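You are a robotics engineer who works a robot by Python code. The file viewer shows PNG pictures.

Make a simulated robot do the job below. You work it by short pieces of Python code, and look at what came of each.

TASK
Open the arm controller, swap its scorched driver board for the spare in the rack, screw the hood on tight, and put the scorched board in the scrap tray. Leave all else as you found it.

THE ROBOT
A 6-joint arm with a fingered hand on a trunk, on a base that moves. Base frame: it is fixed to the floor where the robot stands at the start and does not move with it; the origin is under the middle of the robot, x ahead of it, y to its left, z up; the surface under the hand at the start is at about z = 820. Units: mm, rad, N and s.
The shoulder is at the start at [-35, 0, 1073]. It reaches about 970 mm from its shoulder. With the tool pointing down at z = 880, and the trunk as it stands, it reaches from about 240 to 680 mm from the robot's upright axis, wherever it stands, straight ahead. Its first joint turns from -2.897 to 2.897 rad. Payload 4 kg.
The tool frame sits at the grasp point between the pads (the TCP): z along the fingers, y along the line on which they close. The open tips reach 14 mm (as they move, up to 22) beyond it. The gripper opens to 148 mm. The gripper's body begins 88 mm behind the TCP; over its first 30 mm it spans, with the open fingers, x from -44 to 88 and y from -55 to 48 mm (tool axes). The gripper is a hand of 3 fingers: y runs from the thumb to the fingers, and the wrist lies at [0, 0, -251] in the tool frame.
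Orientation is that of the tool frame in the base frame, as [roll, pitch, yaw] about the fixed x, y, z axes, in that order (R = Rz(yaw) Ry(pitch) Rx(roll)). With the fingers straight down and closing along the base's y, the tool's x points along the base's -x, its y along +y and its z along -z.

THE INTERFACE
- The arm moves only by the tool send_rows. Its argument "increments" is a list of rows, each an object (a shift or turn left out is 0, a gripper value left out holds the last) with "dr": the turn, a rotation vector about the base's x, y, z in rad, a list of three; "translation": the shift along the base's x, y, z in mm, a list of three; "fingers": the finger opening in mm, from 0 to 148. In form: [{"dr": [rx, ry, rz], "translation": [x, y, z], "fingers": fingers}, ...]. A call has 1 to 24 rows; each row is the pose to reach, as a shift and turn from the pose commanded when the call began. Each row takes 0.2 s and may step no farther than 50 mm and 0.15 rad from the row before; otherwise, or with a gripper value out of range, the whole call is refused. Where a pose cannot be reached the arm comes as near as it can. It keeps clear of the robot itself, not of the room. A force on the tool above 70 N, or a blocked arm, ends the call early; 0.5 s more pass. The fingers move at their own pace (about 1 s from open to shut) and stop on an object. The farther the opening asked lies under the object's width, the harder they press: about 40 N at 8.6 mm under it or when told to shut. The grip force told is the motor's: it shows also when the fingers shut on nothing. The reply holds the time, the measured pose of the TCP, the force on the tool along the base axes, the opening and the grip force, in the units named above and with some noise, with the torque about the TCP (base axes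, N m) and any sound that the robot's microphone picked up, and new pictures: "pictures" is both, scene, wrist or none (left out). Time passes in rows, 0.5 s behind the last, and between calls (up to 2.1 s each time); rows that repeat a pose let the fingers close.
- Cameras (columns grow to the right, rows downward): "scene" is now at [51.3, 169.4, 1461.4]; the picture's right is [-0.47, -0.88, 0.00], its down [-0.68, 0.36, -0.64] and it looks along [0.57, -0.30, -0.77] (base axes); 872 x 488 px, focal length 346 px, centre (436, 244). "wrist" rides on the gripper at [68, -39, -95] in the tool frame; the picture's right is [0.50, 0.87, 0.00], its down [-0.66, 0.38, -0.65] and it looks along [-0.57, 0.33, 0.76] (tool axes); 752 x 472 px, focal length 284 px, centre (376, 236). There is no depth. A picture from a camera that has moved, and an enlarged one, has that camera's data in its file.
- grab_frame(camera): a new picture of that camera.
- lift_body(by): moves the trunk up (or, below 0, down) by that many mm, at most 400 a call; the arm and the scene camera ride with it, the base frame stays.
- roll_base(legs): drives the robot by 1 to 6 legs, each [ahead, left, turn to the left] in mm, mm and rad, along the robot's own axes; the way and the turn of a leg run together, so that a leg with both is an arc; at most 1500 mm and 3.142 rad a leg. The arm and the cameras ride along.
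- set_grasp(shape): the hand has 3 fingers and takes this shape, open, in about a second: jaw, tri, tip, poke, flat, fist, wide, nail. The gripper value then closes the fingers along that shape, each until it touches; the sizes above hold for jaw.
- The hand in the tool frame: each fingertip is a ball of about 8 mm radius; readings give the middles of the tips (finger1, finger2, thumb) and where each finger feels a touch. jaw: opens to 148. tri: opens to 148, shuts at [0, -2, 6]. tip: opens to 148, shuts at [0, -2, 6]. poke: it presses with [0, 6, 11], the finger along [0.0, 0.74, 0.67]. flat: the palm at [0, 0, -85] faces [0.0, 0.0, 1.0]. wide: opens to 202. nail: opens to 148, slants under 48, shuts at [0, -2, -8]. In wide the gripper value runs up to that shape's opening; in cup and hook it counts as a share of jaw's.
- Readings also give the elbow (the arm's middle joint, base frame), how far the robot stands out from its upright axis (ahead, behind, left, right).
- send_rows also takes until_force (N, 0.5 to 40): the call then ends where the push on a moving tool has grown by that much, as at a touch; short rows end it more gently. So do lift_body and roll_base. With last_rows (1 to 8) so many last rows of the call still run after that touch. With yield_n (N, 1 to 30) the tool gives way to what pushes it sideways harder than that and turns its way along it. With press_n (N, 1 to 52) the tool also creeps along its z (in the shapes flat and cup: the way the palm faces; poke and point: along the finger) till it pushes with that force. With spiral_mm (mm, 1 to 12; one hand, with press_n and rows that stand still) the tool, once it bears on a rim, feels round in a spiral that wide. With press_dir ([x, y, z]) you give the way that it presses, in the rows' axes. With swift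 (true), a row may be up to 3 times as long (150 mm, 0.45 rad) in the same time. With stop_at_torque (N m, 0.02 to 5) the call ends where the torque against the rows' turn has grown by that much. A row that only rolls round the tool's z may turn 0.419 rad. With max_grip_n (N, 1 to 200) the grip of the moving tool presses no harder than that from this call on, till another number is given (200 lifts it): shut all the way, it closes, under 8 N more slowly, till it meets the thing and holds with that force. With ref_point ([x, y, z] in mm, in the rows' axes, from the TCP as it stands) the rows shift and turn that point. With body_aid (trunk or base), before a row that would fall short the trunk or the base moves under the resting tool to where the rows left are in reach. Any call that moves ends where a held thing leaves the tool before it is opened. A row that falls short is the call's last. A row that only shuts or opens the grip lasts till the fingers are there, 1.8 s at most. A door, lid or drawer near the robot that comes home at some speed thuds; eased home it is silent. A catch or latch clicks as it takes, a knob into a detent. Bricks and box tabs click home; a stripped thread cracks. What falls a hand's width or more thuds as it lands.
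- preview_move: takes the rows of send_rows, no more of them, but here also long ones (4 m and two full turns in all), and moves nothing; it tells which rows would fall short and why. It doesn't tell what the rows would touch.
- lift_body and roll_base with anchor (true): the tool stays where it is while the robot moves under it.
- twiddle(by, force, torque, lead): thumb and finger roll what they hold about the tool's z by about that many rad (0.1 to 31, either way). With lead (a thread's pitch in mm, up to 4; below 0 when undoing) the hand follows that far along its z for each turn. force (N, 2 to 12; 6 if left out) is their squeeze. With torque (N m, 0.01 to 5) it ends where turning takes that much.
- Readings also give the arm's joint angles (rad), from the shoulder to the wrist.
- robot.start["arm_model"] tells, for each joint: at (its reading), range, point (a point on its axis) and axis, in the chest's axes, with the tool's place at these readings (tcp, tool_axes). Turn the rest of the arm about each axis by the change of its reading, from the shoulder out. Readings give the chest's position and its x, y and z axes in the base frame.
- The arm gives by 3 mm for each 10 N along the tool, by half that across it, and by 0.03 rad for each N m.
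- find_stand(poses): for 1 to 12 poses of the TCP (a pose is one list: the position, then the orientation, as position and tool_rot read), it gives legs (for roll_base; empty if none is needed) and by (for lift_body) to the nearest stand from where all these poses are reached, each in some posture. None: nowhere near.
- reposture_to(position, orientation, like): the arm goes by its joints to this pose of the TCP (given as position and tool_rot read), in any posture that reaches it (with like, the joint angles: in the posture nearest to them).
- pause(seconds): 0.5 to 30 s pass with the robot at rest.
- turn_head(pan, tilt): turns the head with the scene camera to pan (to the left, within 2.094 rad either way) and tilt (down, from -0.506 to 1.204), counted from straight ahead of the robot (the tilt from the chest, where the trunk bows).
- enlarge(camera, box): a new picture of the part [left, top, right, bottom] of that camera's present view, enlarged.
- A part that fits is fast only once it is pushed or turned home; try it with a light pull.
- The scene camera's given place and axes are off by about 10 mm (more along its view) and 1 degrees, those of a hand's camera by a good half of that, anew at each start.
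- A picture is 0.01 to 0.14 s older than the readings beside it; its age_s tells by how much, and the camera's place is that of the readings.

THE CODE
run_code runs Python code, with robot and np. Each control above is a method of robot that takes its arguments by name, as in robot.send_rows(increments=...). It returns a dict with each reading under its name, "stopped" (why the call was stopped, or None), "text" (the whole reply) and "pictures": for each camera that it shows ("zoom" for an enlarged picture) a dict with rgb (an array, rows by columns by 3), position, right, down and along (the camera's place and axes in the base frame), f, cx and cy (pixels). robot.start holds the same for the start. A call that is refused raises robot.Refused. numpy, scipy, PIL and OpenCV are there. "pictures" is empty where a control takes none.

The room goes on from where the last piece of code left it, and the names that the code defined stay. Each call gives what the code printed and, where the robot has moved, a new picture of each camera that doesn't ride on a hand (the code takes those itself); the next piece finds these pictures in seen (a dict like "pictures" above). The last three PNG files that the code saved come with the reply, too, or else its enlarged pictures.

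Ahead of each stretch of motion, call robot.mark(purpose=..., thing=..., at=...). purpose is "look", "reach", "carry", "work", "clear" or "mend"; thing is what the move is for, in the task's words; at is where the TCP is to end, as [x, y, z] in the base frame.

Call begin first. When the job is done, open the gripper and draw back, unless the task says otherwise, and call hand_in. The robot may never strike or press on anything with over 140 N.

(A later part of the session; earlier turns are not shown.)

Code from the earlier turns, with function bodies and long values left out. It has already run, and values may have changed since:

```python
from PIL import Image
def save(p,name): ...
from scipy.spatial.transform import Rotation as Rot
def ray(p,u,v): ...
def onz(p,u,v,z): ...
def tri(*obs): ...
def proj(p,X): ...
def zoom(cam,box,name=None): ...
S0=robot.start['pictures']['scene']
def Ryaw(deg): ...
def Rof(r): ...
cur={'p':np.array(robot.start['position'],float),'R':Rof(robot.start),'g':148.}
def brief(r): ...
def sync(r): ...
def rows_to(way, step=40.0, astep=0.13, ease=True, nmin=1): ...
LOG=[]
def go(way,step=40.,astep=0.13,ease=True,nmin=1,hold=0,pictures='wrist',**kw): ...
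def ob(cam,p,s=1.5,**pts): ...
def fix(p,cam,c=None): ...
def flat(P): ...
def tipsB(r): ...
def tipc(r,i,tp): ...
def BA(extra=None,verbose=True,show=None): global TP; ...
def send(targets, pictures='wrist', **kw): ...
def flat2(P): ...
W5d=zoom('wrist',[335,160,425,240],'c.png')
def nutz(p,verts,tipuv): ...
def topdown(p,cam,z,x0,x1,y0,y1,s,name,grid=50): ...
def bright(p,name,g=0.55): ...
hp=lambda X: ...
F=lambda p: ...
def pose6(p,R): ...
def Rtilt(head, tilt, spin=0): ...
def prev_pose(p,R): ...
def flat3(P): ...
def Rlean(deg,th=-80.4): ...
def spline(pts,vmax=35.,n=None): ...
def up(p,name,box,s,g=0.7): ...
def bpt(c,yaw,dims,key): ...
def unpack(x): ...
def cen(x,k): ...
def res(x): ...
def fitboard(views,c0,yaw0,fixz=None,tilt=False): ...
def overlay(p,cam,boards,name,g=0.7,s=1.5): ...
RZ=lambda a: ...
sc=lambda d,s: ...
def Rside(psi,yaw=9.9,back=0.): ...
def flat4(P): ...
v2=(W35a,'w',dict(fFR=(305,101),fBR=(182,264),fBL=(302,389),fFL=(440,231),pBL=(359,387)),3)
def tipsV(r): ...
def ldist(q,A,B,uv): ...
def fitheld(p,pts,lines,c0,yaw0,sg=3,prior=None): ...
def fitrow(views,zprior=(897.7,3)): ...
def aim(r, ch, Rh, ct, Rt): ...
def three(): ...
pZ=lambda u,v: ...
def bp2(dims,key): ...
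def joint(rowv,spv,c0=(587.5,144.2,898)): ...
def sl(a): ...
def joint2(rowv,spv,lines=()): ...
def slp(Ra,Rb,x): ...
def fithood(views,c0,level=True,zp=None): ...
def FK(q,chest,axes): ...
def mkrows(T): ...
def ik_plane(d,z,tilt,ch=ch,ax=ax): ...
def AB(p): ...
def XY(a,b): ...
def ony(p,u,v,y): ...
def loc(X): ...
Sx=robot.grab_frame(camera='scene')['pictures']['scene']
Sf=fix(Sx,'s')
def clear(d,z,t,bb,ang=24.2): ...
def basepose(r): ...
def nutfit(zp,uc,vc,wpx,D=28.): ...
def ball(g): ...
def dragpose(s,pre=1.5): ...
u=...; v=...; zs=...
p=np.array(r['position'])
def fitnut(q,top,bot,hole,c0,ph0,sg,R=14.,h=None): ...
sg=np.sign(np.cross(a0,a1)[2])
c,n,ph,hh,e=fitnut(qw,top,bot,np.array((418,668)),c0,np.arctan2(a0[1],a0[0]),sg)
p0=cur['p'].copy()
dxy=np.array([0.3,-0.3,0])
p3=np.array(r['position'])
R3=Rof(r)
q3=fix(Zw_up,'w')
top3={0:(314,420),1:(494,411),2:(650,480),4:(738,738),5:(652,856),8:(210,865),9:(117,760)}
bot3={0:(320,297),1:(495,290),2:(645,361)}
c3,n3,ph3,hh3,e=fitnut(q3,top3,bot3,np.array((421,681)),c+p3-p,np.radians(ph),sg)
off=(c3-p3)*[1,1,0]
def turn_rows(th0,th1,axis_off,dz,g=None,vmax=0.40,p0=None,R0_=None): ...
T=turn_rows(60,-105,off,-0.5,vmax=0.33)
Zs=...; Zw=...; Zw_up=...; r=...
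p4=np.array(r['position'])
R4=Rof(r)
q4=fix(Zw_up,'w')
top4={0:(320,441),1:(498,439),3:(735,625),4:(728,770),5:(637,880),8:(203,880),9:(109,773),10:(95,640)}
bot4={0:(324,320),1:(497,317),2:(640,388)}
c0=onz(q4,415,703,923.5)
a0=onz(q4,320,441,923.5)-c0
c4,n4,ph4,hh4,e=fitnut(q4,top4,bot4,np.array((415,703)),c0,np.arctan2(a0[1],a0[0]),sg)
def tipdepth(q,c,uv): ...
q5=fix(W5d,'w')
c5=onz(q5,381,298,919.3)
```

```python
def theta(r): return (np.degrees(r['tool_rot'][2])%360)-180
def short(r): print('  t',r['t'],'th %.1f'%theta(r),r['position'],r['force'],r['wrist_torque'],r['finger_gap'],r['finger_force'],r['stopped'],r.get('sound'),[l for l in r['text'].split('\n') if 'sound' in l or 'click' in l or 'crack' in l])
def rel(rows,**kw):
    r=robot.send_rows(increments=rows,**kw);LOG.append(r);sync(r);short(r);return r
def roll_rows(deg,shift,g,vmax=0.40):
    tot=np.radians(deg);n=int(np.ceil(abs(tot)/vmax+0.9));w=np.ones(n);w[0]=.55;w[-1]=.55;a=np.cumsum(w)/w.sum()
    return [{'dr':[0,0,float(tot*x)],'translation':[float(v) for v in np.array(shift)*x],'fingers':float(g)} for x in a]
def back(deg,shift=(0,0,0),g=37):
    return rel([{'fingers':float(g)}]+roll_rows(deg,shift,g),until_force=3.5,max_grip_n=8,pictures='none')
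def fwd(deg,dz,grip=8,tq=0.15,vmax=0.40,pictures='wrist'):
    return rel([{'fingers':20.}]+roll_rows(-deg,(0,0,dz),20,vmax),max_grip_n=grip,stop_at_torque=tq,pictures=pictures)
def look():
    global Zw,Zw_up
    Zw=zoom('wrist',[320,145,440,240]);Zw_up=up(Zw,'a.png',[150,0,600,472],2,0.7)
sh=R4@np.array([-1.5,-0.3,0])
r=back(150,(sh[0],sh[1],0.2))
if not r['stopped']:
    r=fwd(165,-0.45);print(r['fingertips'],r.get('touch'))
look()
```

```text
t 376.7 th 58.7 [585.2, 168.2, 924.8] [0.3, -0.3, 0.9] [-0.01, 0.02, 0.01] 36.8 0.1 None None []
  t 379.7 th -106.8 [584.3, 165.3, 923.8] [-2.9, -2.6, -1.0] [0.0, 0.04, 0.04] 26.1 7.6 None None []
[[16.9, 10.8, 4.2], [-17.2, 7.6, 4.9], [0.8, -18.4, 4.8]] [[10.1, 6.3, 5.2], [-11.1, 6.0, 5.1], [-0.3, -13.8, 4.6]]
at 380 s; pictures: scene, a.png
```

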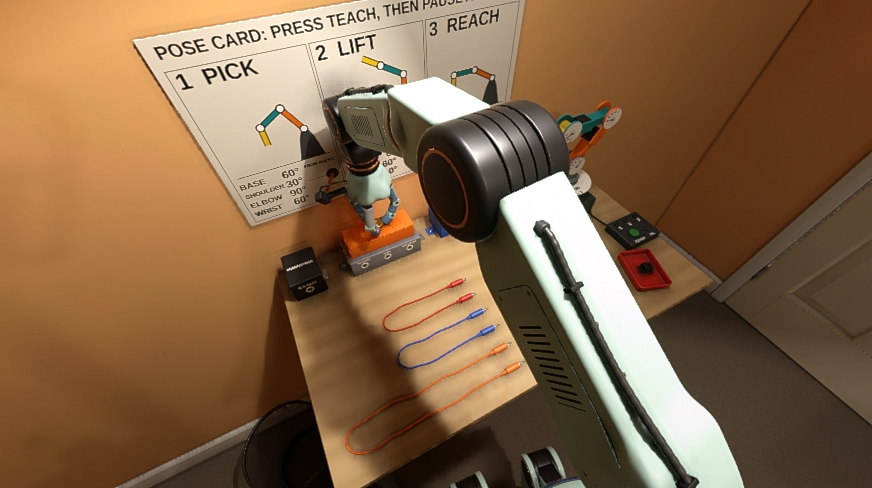

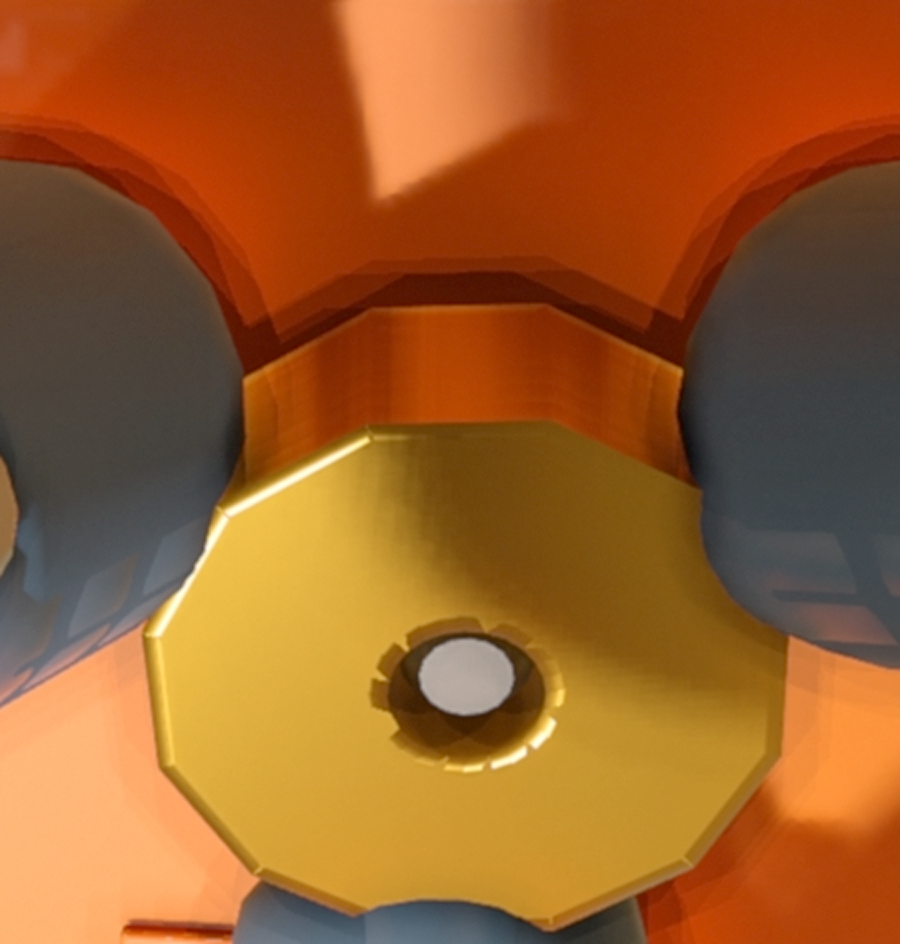

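```python
for i in range(5):
    r=back(180,(-0.4,0,0.2) if i==0 else (0,0,0.2))
    if r['stopped']: break
    r=fwd(180,-0.5)
    if r['stopped']: break
print(r['fingertips'],r.get('touch'))
look()
```

```text
t 382.8 th 73.5 [584.0, 166.7, 924.8] [-0.8, 0.4, 0.3] [-0.04, 0.0, 0.0] 37.3 0.1 None None []
  t 385.9 th -106.9 [584.0, 167.5, 924.0] [-1.7, -0.2, 0.0] [-0.04, 0.0, 0.01] 26.0 7.5 None None []
  t 389.0 th 73.4 [583.8, 165.3, 924.7] [0.1, -0.6, 0.7] [-0.01, 0.03, 0.03] 36.2 0.0 None None []
  t 391.9 th -106.9 [584.0, 167.2, 923.5] [-1.2, 0.5, -0.1] [0.04, 0.05, 0.02] 25.8 6.2 None None []
  t 394.9 th 73.3 [584.4, 167.0, 924.0] [0.0, 0.5, 0.7] [0.01, 0.01, 0.03] 36.2 0.1 None None []
  t 397.8 th -106.8 [583.3, 167.6, 922.2] [-1.8, 0.0, 0.3] [-0.01, -0.01, 0.01] 25.0 7.6 None None []
  t 400.8 th 73.5 [583.9, 166.4, 923.5] [0.2, 0.0, -0.6] [0.03, 0.03, 0.0] 36.8 0.0 None None []
  t 403.7 th -106.8 [582.7, 165.2, 922.1] [0.1, 0.2, 0.5] [0.01, 0.01, 0.01] 27.2 6.1 None None []
  t 406.9 th 73.2 [582.6, 165.2, 922.6] [-0.7, 0.2, 0.1] [0.04, 0.01, -0.01] 36.1 0.1 None None []
  t 410.0 th -106.9 [582.2, 165.2, 921.8] [-0.6, 1.1, -0.8] [-0.01, 0.0, 0.0] 26.9 5.8 None None []
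[[17.0, 9.6, 5.1], [-16.7, 8.5, 5.5], [-0.3, -18.7, 4.6]] [[12.0, 6.9, 5.4], [-11.8, 4.8, 5.1], [-1.1, -12.0, 5.4]]
at 410 s; pictures: scene, a.png
```

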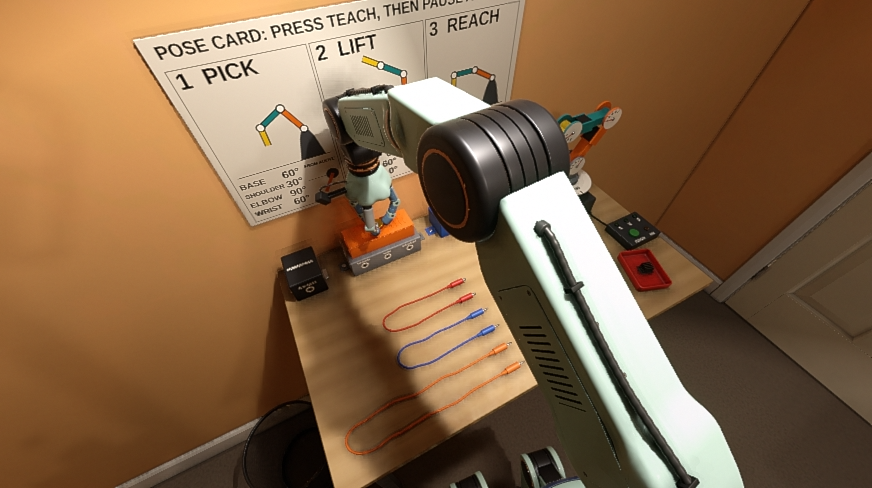

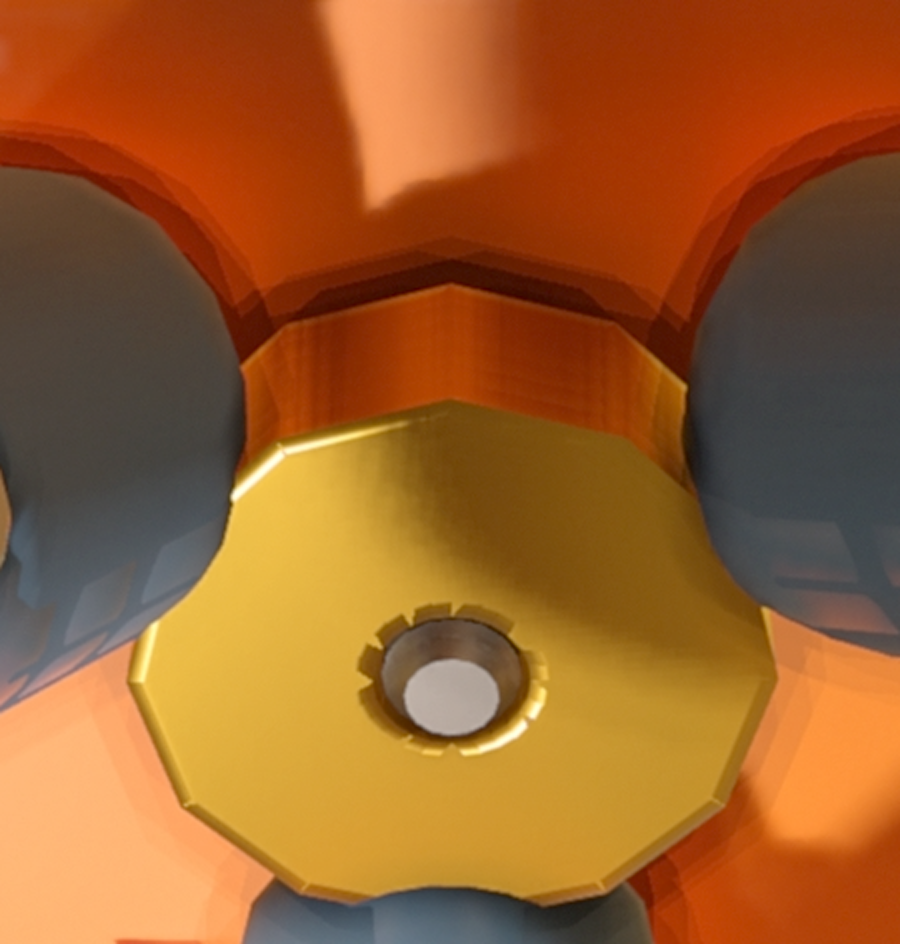

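```python
q6=fix(Zw_up,'w');c6=onz(q6,452,678,920.2);print('tip below top',tipdepth(q6,c6,(452,697)))
for i in range(2):
    r=back(180,(0,0,0.5))
    if r['stopped']: break
    r=fwd(180,-0.5,grip=10,tq=0.10,vmax=0.36)
    if r['stopped']: break
print(r['text'])
look()
```

```text
tip below top -1.3287667450741765
  t 412.4 th -31.0 [582.2, 165.2, 922.1] [-0.2, 0.5, 0.1] [0.0, -0.01, -0.02] 36.4 0.0 stopped in row 7: the force on the tool changed by as much as was asked; the commanded pose now lies on the row's line, as far along as the tool got None []
t: 412.4
position: [582.2, 165.2, 922.1]
tool_rot: [3.139, 0.003, 2.601]
force: [-0.2, 0.5, 0.1]
wrist_torque: [0.0, -0.01, -0.02]
finger_gap: 36.4
finger_force: 0.0
shape: tip
fingertips: [[23.4, 13.5, 6.7], [-23.7, 14.8, 5.7], [-0.9, -26.5, 5.8]]
touch: [-, [-52.1, 33.0, -46.2], -]
joint angles: [-0.271, 0.716, 0.0, 1.115, -0.049, 1.145, -0.737]
elbow: [265.4, 71.7, 1282.1]
joints allow a turn about the tool's z of: [3.665, -2.269]
trunk travel left (down, up): [-224.0, 93.0]
robot x, y, heading: [0.4, -4.4, 0.005]
stands out: [654.0, 303.0, 352.0, 260.0]
chest position: [-67.7, -4.2, 1077.0]
chest axes: [[0.9856, 0.0066, -0.169], [-0.0066, 1.0, 0.0001], [0.169, 0.0011, 0.9856]]
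head pan, tilt: [-0.302, 0.874]
stopped in row 7: the force on the tool changed by as much as was asked; the commanded pose now lies on the row's line, as far along as the tool got
at 412 s; pictures: scene, a.png
```

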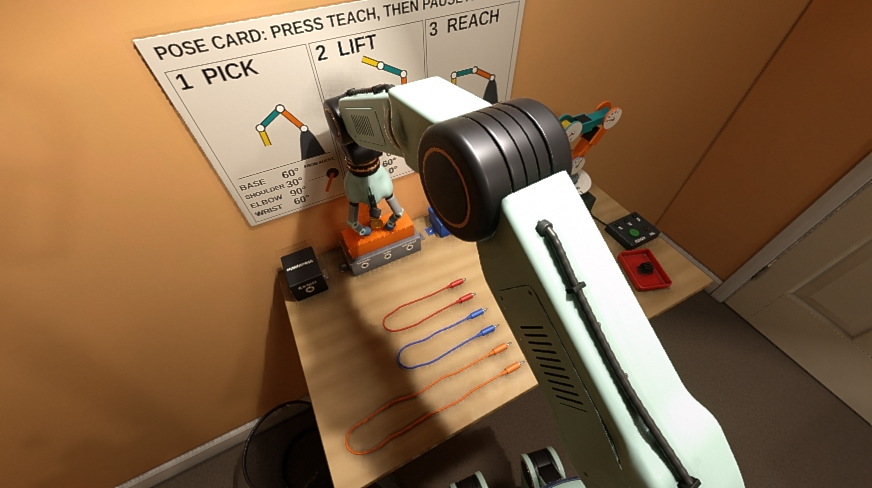

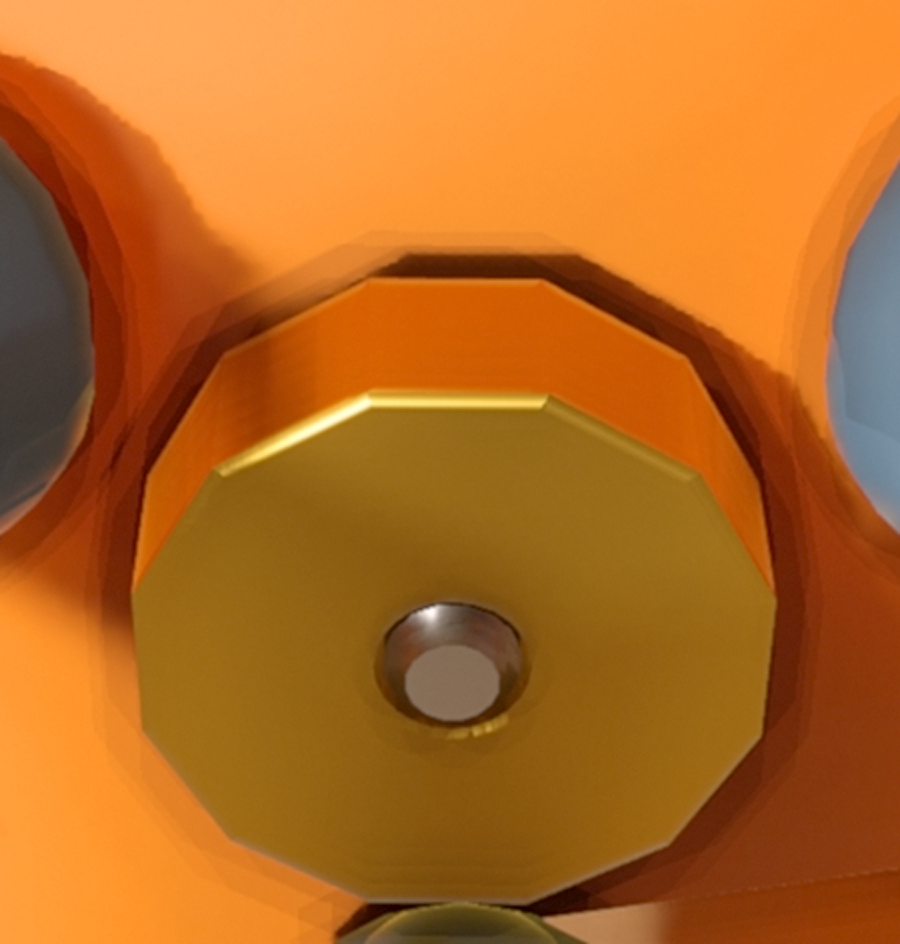

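```python
r=fwd(76,-0.2,grip=10,tq=0.10,vmax=0.33)
if not r['stopped']:
    r=back(150,(-0.3,0,0.4),g=33)
    print(r.get('touch'))
    if not r['stopped']:
        r=fwd(150,-0.4,grip=10,tq=0.10,vmax=0.33)
print(r['text'])
look()
```

```text
t 414.7 th -107.2 [583.0, 165.9, 923.6] [-1.1, -2.5, 0.0] [-0.07, -0.04, 0.01] 26.2 9.7 None None []
  t 417.4 th 43.0 [583.4, 167.8, 924.7] [-0.1, -0.5, 0.2] [-0.01, -0.01, 0.03] 35.2 0.0 None None []
None
  t 420.4 th -107.4 [585.6, 165.2, 922.5] [1.1, 0.1, 0.0] [-0.02, -0.01, 0.02] 26.3 10.0 None None []
t: 420.4
position: [585.6, 165.2, 922.5]
tool_rot: [3.141, 0.005, 1.267]
force: [1.1, 0.1, 0.0]
wrist_torque: [-0.02, -0.01, 0.02]
finger_gap: 26.3
finger_force: 10.0
shape: tip
fingertips: [[17.3, 9.5, 4.7], [-16.1, 9.2, 4.8], [-0.4, -18.6, 4.3]]
touch: [[12.6, 6.1, 4.5], [-10.8, 5.8, 4.8], [0.6, -14.3, 5.5]]
joint angles: [-0.271, 0.721, 0.0, 1.107, -0.054, 1.154, 0.6]
elbow: [266.6, 74.8, 1280.9]
joints allow a turn about the tool's z of: [2.269, -3.491]
trunk travel left (down, up): [-224.0, 93.0]
robot x, y, heading: [0.4, -4.4, 0.005]
stands out: [640.0, 303.0, 352.0, 260.0]
chest position: [-67.7, -4.2, 1077.0]
chest axes: [[0.9856, 0.0065, -0.169], [-0.0066, 1.0, 0.0001], [0.169, 0.001, 0.9856]]
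head pan, tilt: [-0.302, 0.874]
at 420 s; pictures: scene, a.png
```

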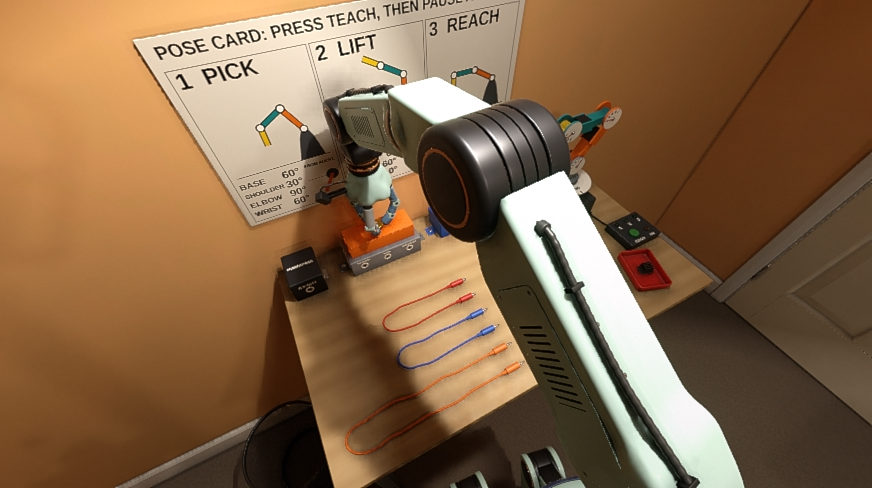

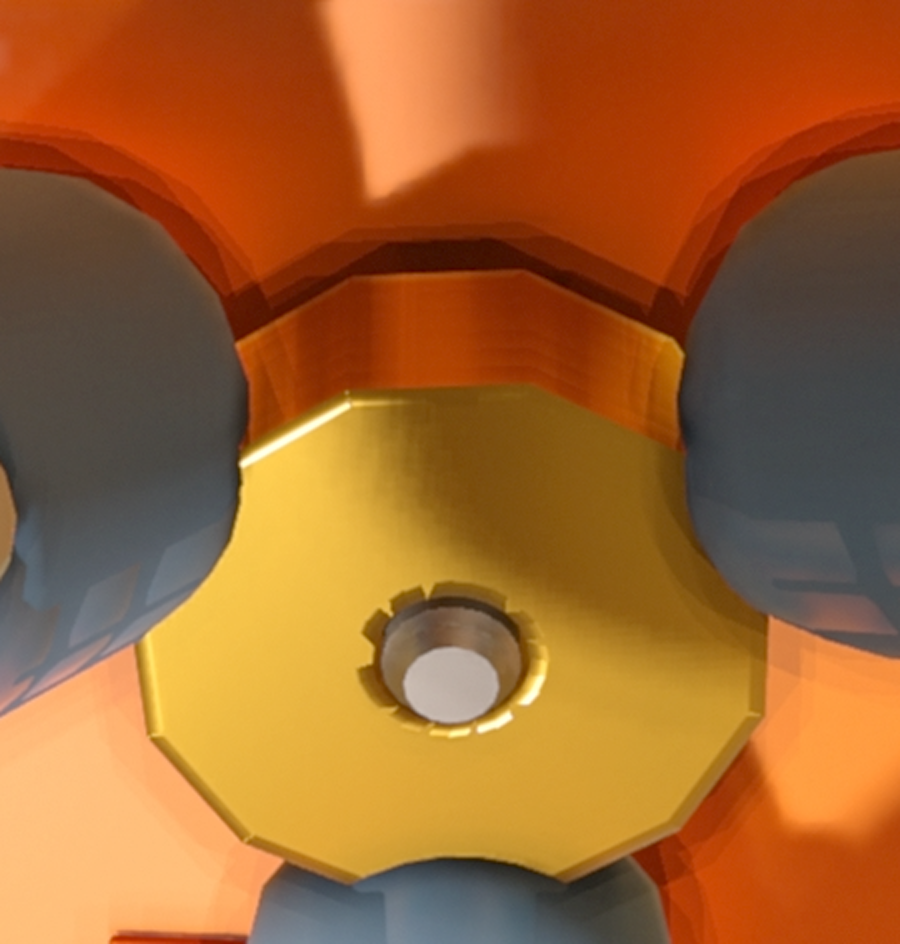

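```python
r=back(62,(0,0,-0.2),g=35);print(r.get('touch'))
if not r['stopped']:
    r=fwd(62,-0.15,grip=12,tq=0.12,vmax=0.15)
print(r['text'])
look()
```

```text
t 422.6 th -44.9 [584.2, 166.2, 923.8] [-0.7, -0.1, 0.4] [-0.03, -0.04, 0.0] 34.3 0.0 None None []
None
  t 425.5 th -107.1 [584.0, 165.9, 922.3] [-0.7, 0.6, -0.1] [-0.01, 0.02, 0.09] 24.2 11.4 None None []
t: 425.5
position: [584.0, 165.9, 922.3]
tool_rot: [3.137, 0.005, 1.273]
force: [-0.7, 0.6, -0.1]
wrist_torque: [-0.01, 0.02, 0.09]
finger_gap: 24.2
finger_force: 11.4
shape: tip
fingertips: [[16.4, 7.6, 4.5], [-16.4, 10.0, 4.8], [0.2, -17.7, 4.9]]
touch: [[11.5, 7.0, 5.2], [-12.2, 8.3, 5.0], [-0.7, -12.9, 5.3]]
joint angles: [-0.274, 0.717, 0.0, 1.114, -0.058, 1.147, 0.597]
elbow: [268.0, 74.4, 1282.1]
joints allow a turn about the tool's z of: [2.269, -3.491]
trunk travel left (down, up): [-224.0, 93.0]
robot x, y, heading: [0.4, -4.4, 0.005]
stands out: [638.0, 303.0, 353.0, 260.0]
chest position: [-67.7, -4.0, 1077.0]
chest axes: [[0.9856, 0.0065, -0.1691], [-0.0066, 1.0, -0.0002], [0.1691, 0.0013, 0.9856]]
head pan, tilt: [-0.302, 0.874]
at 425 s; pictures: scene, a.png
```

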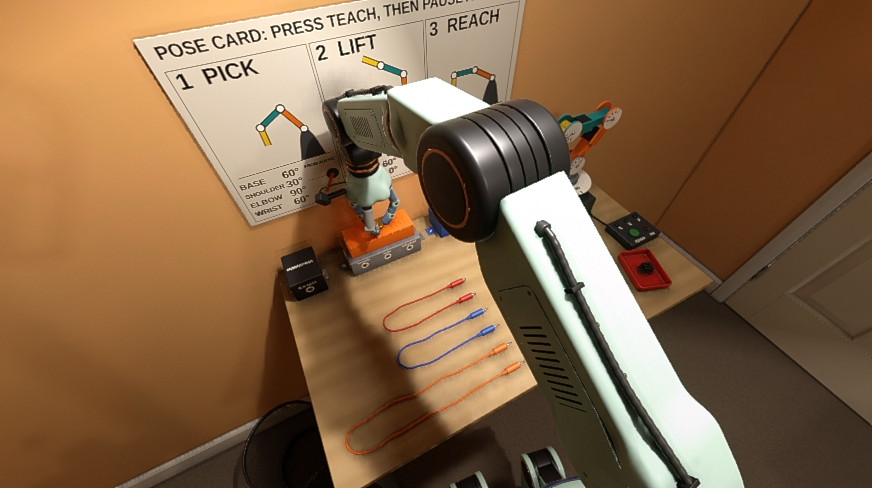

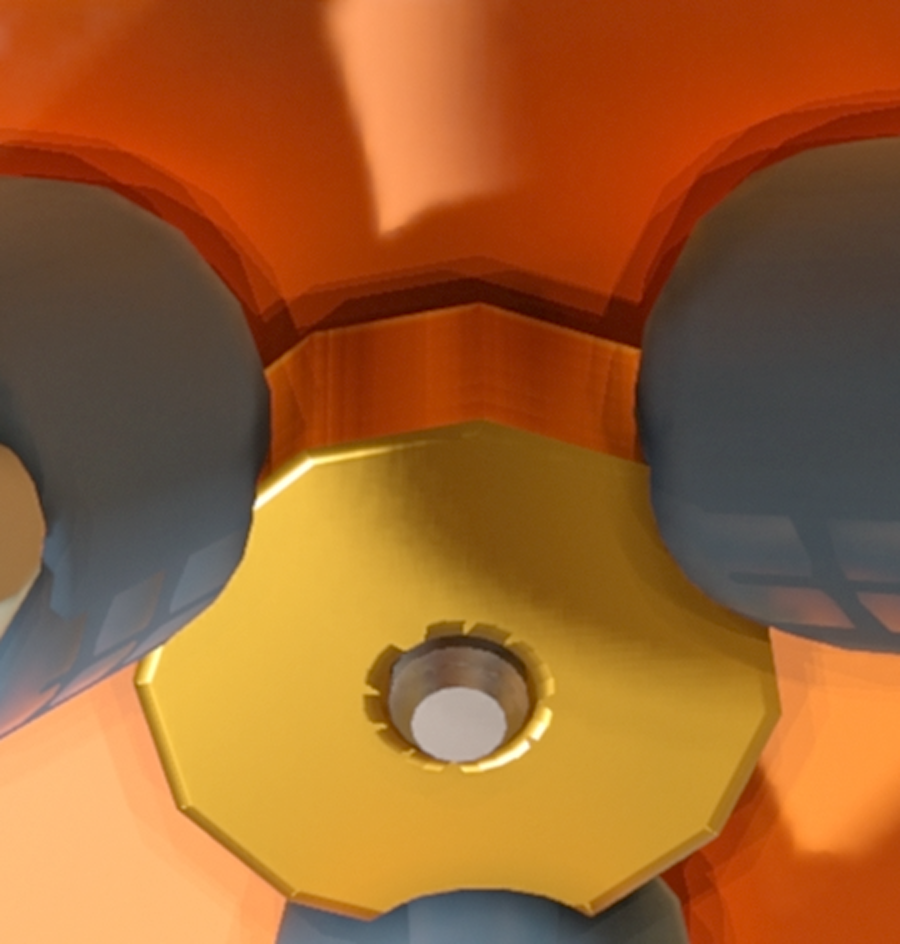

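```python
A=up(W5d,'a.png',[311,240,451,360],6,0.8)
Zn=zoom('wrist',[361,195,401,229]);Bq=dict(Zn);bright(Zn,'b.png',0.8)
print(Zn['f'],A['f'])
```

```text
3942.2 10052.400000000001
at 425 s; pictures: a.png, b.png
```

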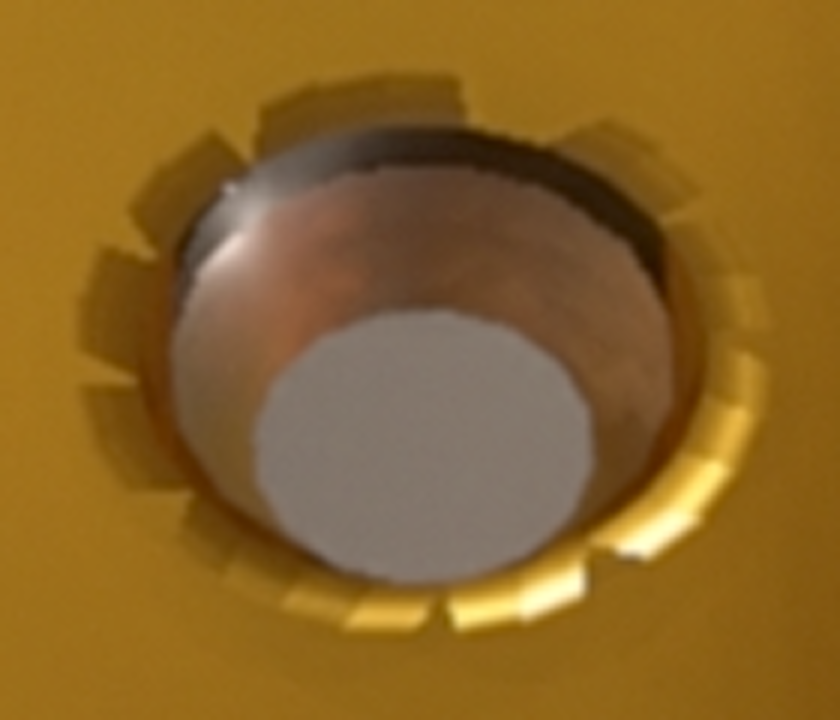

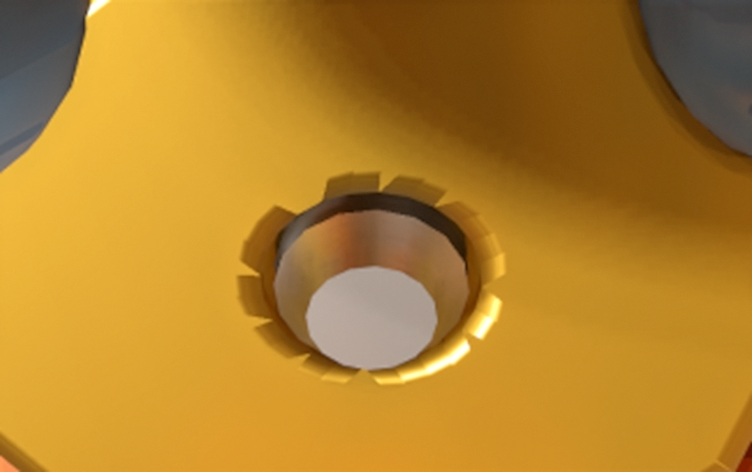

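```python
def phase(q,top,hole,z=919.3):
    q=fix(q,'w');c=onz(q,*hole,z);V=np.array([onz(q,u_,v_,z) for u_,v_ in top])-c
    return np.degrees(np.angle(np.mean(np.exp(12j*np.arctan2(V[:,1],V[:,0])))))/12
print('phase before',phase(Zw_up,[(483,424),(308,460),(140,685),(181,808),(294,897),(780,712),(716,833),(592,912)],(459,695)))
r=back(60,(0,0,0),g=35);print(r.get('touch'))
look();Zb4=Zw_up;Image.fromarray(Zb4['rgb']).save('b.png')
if not r['stopped']:
    r=fwd(60,-0.1,grip=16,tq=0.2,vmax=0.10)
print(r['text'])
look()
```

```text
phase before 9.758378333202687
  t 427.5 th -47.1 [583.6, 167.1, 922.4] [0.0, -0.1, 0.3] [0.05, 0.01, 0.01] 36.8 0.0 None None []
None
  t 432.5 th -96.8 [583.1, 169.4, 923.0] [-0.3, 0.6, 0.3] [-0.03, -0.02, 0.22] 26.2 16.2 stopped in row 12: the torque grew by the amount asked; the commanded pose is now the measured one None []
t: 432.5
position: [583.1, 169.4, 923.0]
tool_rot: [3.14, -0.001, 1.452]
force: [-0.3, 0.6, 0.3]
wrist_torque: [-0.03, -0.02, 0.22]
finger_gap: 26.2
finger_force: 16.2
shape: tip
fingertips: [[15.5, 8.6, 3.7], [-17.7, 8.7, 4.8], [0.2, -18.8, 4.5]]
touch: [[10.6, 6.8, 4.6], [-14.1, 6.6, 5.6], [-0.9, -12.5, 4.0]]
joint angles: [-0.272, 0.719, 0.0, 1.11, -0.051, 1.147, 0.415]
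elbow: [267.5, 72.1, 1280.2]
joints allow a turn about the tool's z of: [2.443, -3.316]
trunk travel left (down, up): [-224.0, 93.0]
robot x, y, heading: [0.4, -4.4, 0.005]
stands out: [638.0, 303.0, 353.0, 260.0]
chest position: [-67.7, -4.0, 1077.0]
chest axes: [[0.9856, 0.0064, -0.169], [-0.0066, 1.0, -0.0002], [0.169, 0.0013, 0.9856]]
head pan, tilt: [-0.302, 0.874]
stopped in row 12: the torque grew by the amount asked; the commanded pose is now the measured one
at 432 s; pictures: scene, b.png, a.png
```

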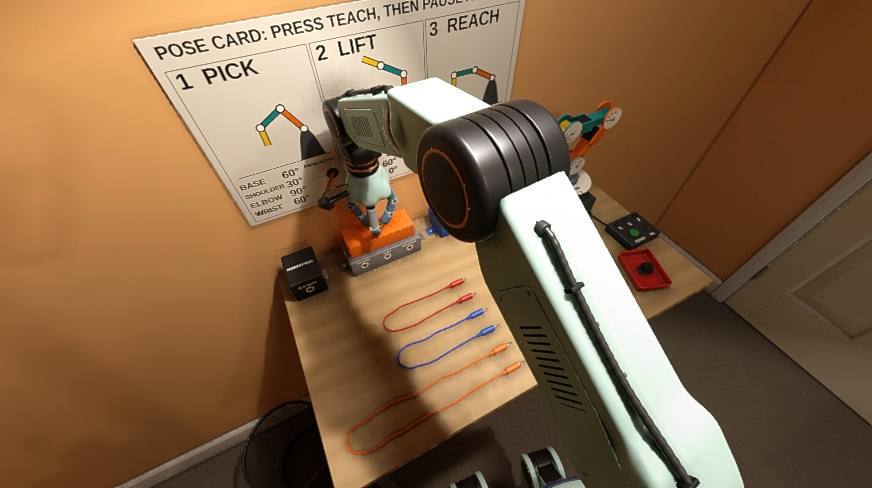

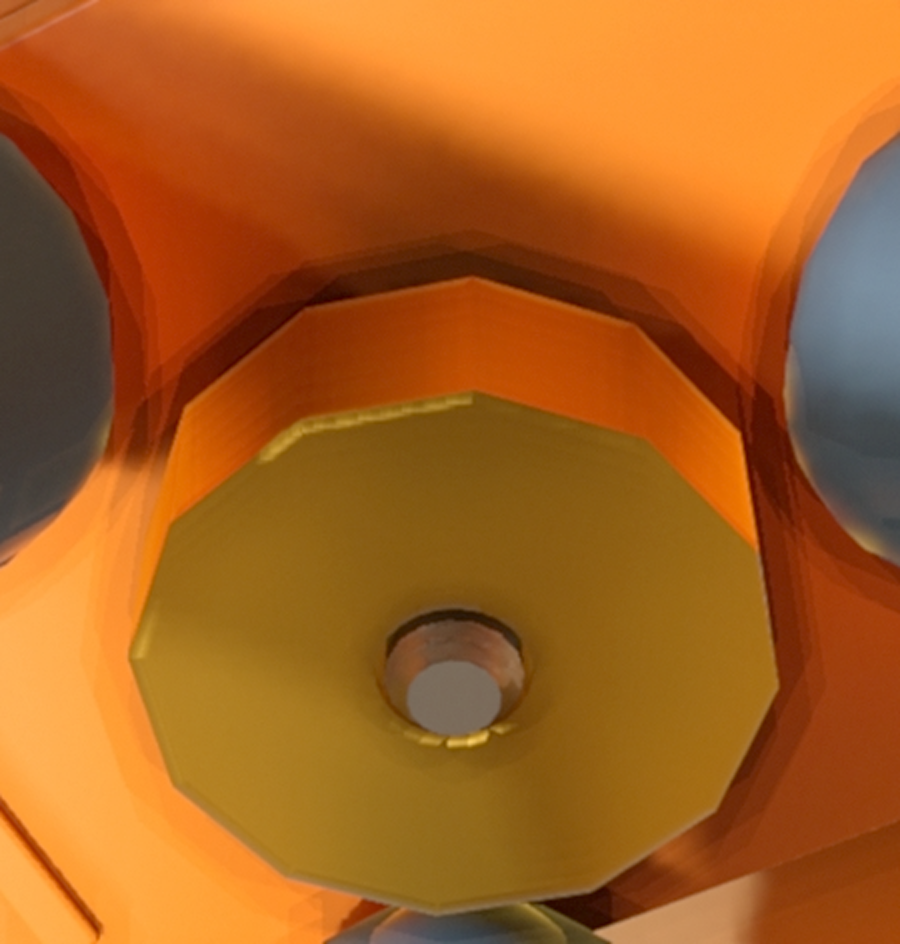

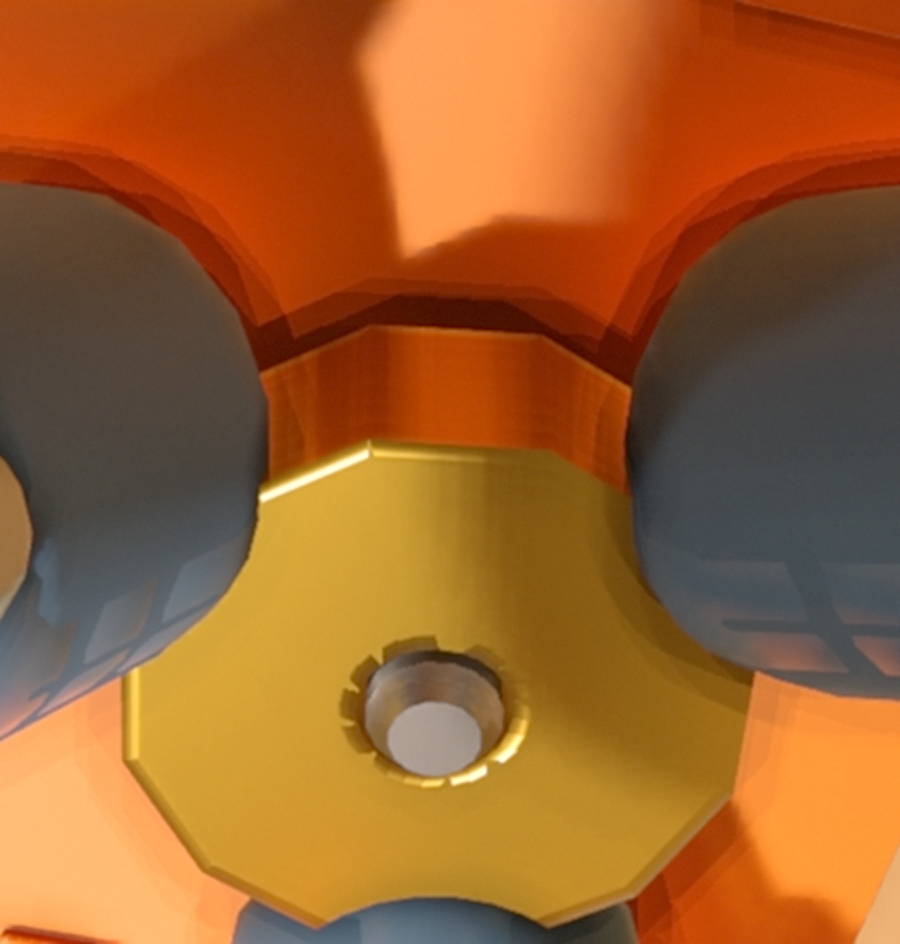

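```python
def scan(o,name,depth=0):
    if isinstance(o,dict) and isinstance(o.get('text'),str):
        if 'roll' in o['text'] or 'stroke' in o['text']: print(name,'\n',o['text'][-700:],'\n')
    elif isinstance(o,(list,tuple)) and depth<2 and len(o)<500:
        for i,x in enumerate(o): scan(x,f'{name}[{i}]',depth+1)
for k,v_ in list(globals().items()): scan(v_,k)
print('phase open',phase(Zb4,[(474,393),(303,425),(643,440),(170,525),(132,659),(171,782),(289,876),(437,914),(594,890),(716,810),(777,686)],(455,668)))
print('phase now',phase(Zw_up,[(370,446),(550,453),(127,761),(205,868),(732,797),(635,893)],(435,711)))
print('phase found',phase(W5d,[(362,132),(471,147),(260,167),(199,235),(191,313),(230,386),(307,431),(400,443),(490,419),(557,360),(578,282)],(381,298)))
Zn=zoom('wrist',[359,197,399,231]);bright(Zn,'b.png',0.8)
```

```text
W6r 
 t: 42.8
position: [583.3, 165.9, 924.6]
tool_rot: [3.138, 0.001, 1.741]
force: [0.5, -0.1, -0.2]
mean force: [-0.09, -0.02, -0.38]
wrist_torque: [0.01, -0.01, 0.01]
finger_gap: 29.8
finger_force: 0.2
shape: tip
fingertips: [[19.9, 11.5, 5.8], [-20.4, 10.9, 5.7], [-0.2, -23.5, 5.5]]
joint angles: [-0.274, 0.703, 0.0, 1.14, -0.052, 1.133, 0.122]
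elbow: [266.5, 71.9, 1284.6]
trunk travel left (down, up): [-225.0, 92.0]
robot x, y, heading: [-0.5, -0.4, -0.001]
stands out: [633.0, 302.0, 357.0, 260.0]
chest position: [-65.1, -0.2, 1077.3]
chest axes: [[0.9857, 0.0, -0.1686], [0.0, 1.0, 0.0], [0.1686, 0.0, 0.9857]]
head pan, tilt: [-0.489, 0.876]
fingers rolled: -6.283
strokes: 4 

W7r 
 t: 102.1
position: [582.6, 166.3, 925.3]
tool_rot: [3.126, 0.01, 1.746]
force: [0.1, 0.4, -0.1]
mean force: [-0.05, -0.14, -0.41]
wrist_torque: [-0.01, -0.02, 0.01]
finger_gap: 31.0
finger_force: 0.1
shape: tip
fingertips: [[19.8, 11.9, 6.0], [-20.8, 12.2, 5.7], [0.1, -23.2, 5.7]]
joint angles: [-0.279, 0.695, 0.0, 1.157, -0.063, 1.114, 0.126]
elbow: [263.1, 75.4, 1288.6]
trunk travel left (down, up): [-225.0, 92.0]
robot x, y, heading: [-0.5, -0.4, -0.001]
stands out: [632.0, 302.0, 357.0, 260.0]
chest position: [-65.1, -0.2, 1077.3]
chest axes: [[0.9857, 0.0, -0.1686], [0.0, 1.0, 0.0], [0.1686, 0.0, 0.9857]]
head pan, tilt: [-0.489, 0.876]
fingers rolled: -12.566
strokes: 6 

W8r 
 .737]
force: [0.5, -0.3, -0.7]
wrist_torque: [-0.01, 0.0, 0.04]
finger_gap: 21.3
finger_force: 5.9
shape: tip
fingertips: [[17.0, 10.6, 5.8], [-16.7, 9.3, 5.7], [0.3, -18.6, 6.3]]
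touch: [[11.8, 5.9, 5.4], [-12.0, 6.8, 6.8], [0.9, -12.4, 6.3]]
joint angles: [-0.278, 0.689, 0.0, 1.148, -0.059, 1.127, -2.679]
elbow: [265.6, 70.2, 1287.7]
trunk travel left (down, up): [-225.0, 92.0]
robot x, y, heading: [-0.5, -0.4, -0.001]
stands out: [646.0, 302.0, 357.0, 260.0]
chest position: [-65.1, -0.2, 1077.3]
chest axes: [[0.9857, 0.0, -0.1686], [0.0, 1.0, 0.0], [0.1686, 0.0, 0.9857]]
head pan, tilt: [-0.489, 0.876]
fingers rolled: -9.076
strokes: 4
stopped: it has come off its thread and is still held 

phase open 9.99511507666555
phase now 4.046790687105144
phase found -14.103930423582717
at 432 s; pictures: b.png
```

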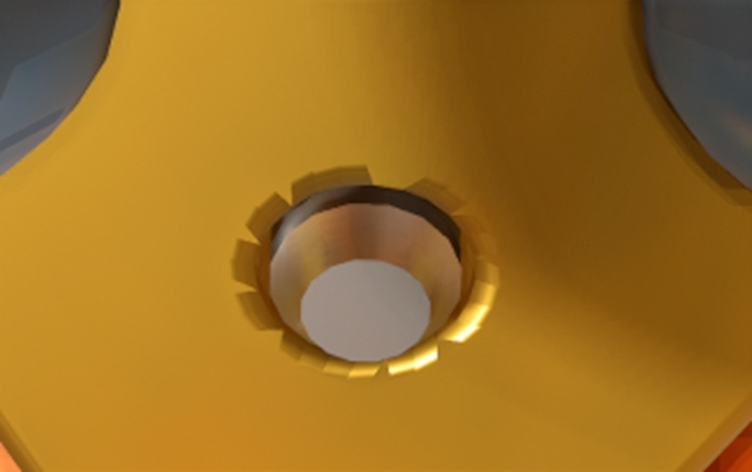

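```python
pT=np.array([400.,60.,1060.])
robot.mark(purpose='clear',thing='thumb nut (tight on the hood)',at=[float(v) for v in pT])
p0=cur['p'].copy();R0_=cur['R'].copy();RT=Ryaw(-50)
pts,a=spline([p0,p0+[-1,0,22],p0+[-30,-8,62],[480,115,1030],pT],vmax=36)
T=[(p0,R0_,40)]
for q_,x in zip(pts,a):
    y=max(0,(x-0.3)/0.7);T.append((q_,slp(R0_,RT,y),40+80*y))
r=send(T,pictures='both',max_grip_n=10);print(r['text'])
Sx=r['pictures']['scene'];Sf=fix(Sx,'s')
u,v=proj(Sf,[584,166,880]);zs=zoom('scene',[u-75,v-45,u+75,v+39]);bright(zs,'a.png',.8)
u2,v2=proj(Sf,[349,-381,835]);zs2=zoom('scene',[u2-60,v2-40,u2+60,v2+27]);bright(zs2,'b.png',.8)
bright(r['pictures']['wrist'],'w.png',.8)
```

```text
Traceback (most recent call last):
  File "code148", line 8, in <module>
    r=send(T,pictures='both',max_grip_n=10);print(r['text'])
  File "code16", line 10, in send
    r=robot.send_rows(increments=rows,pictures=pictures,**kw)
Refused: row 6 steps farther than a row can; nothing moved
at 432 s; pictures: scene
```

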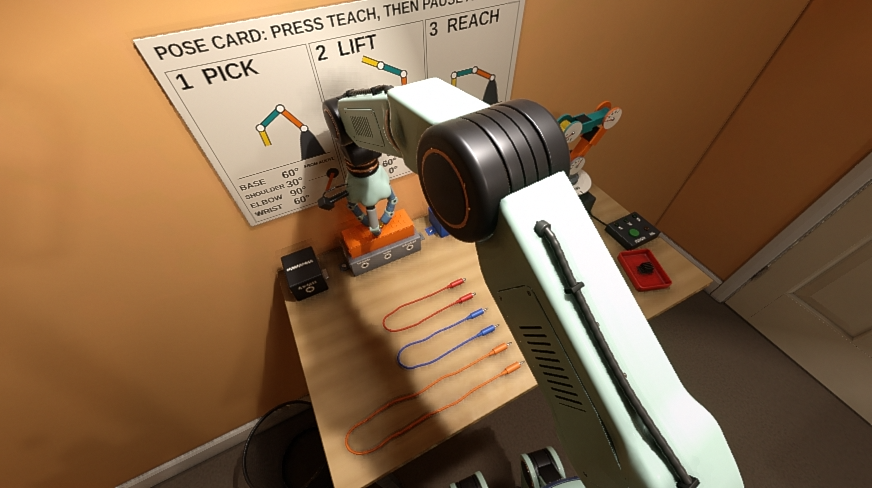

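```python
T=[(p0,R0_,40)]
for q_,x in zip(pts,a):
    y=max(0,(x-0.3)/0.7);T.append((q_,R0_,40+80*y))
r=send(T,pictures='both',max_grip_n=10);print(r['text'])
Sx=r['pictures']['scene'];Sf=fix(Sx,'s')
u,v=proj(Sf,[584,166,880]);zs=zoom('scene',[u-75,v-45,u+75,v+39]);bright(zs,'a.png',.8)
u2,v2=proj(Sf,[349,-381,835]);zs2=zoom('scene',[u2-60,v2-40,u2+60,v2+27]);bright(zs2,'b.png',.8)
bright(S0,'c.png',.9)
```

```text
{'t': 435.8, 'position': [400.0, 58.4, 1059.8], 'tool_rot': [3.141, -0.002, 1.447], 'force': [0.4, 0.3, 0.2], 'wrist_torque': [0.03, -0.01, 0.0], 'finger_gap': 118.0, 'finger_force': 0.1, 'fingertips': [[58.0, 34.3, 6.1], [-56.9, 33.9, 5.9], [0.2, -67.4, 6.6]], 'stopped': None}
t: 435.8
position: [400.0, 58.4, 1059.8]
tool_rot: [3.141, -0.002, 1.447]
force: [0.4, 0.3, 0.2]
wrist_torque: [0.03, -0.01, 0.0]
finger_gap: 118.0
finger_force: 0.1
shape: tip
fingertips: [[58.0, 34.3, 6.1], [-56.9, 33.9, 5.9], [0.2, -67.4, 6.6]]
joint angles: [-0.147, 0.042, 0.0, 1.822, -0.026, 1.108, 0.288]
elbow: [78.7, 8.4, 1430.4]
joints allow a turn about the tool's z of: [2.618, -3.142]
trunk travel left (down, up): [-224.0, 93.0]
robot x, y, heading: [0.4, -4.4, 0.005]
stands out: [461.0, 303.0, 353.0, 260.0]
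chest position: [-67.8, -4.2, 1077.0]
chest axes: [[0.9856, 0.0066, -0.169], [-0.0066, 1.0, 0.0], [0.169, 0.0011, 0.9856]]
head pan, tilt: [-0.302, 0.874]
at 436 s; pictures: scene, a.png, b.png, c.png
```

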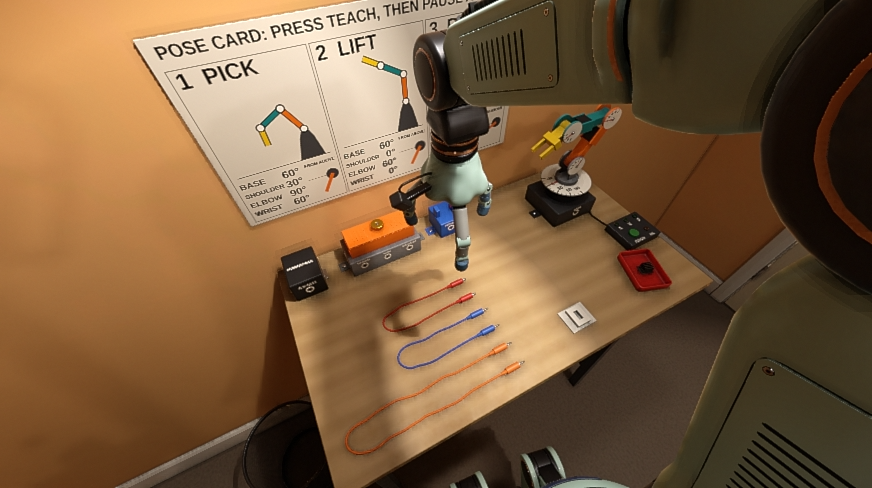

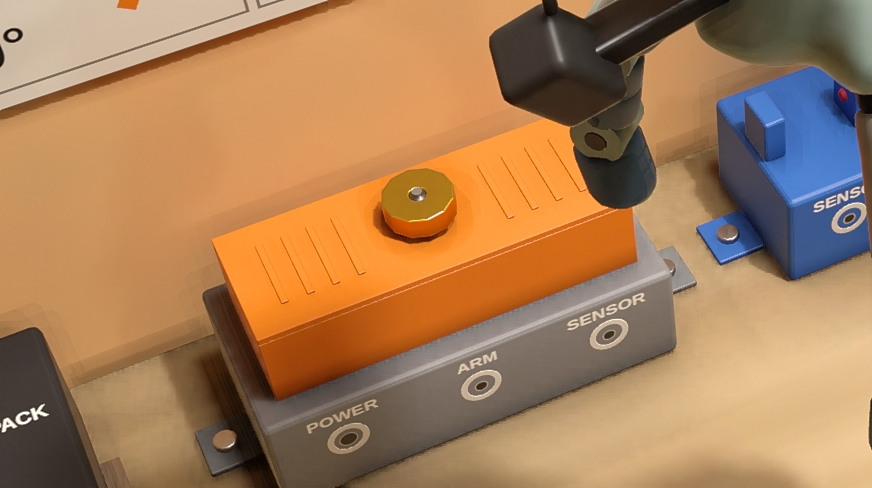

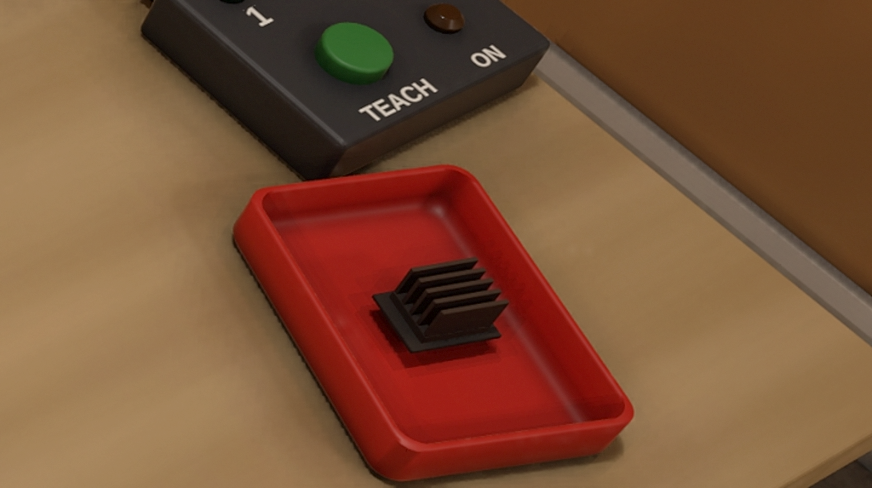

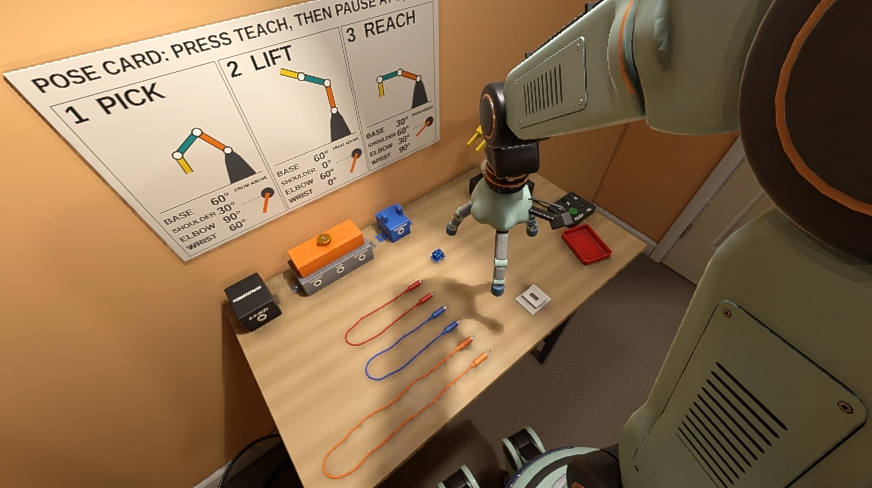

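Request:
hand_in()

```text
Handed in.
```

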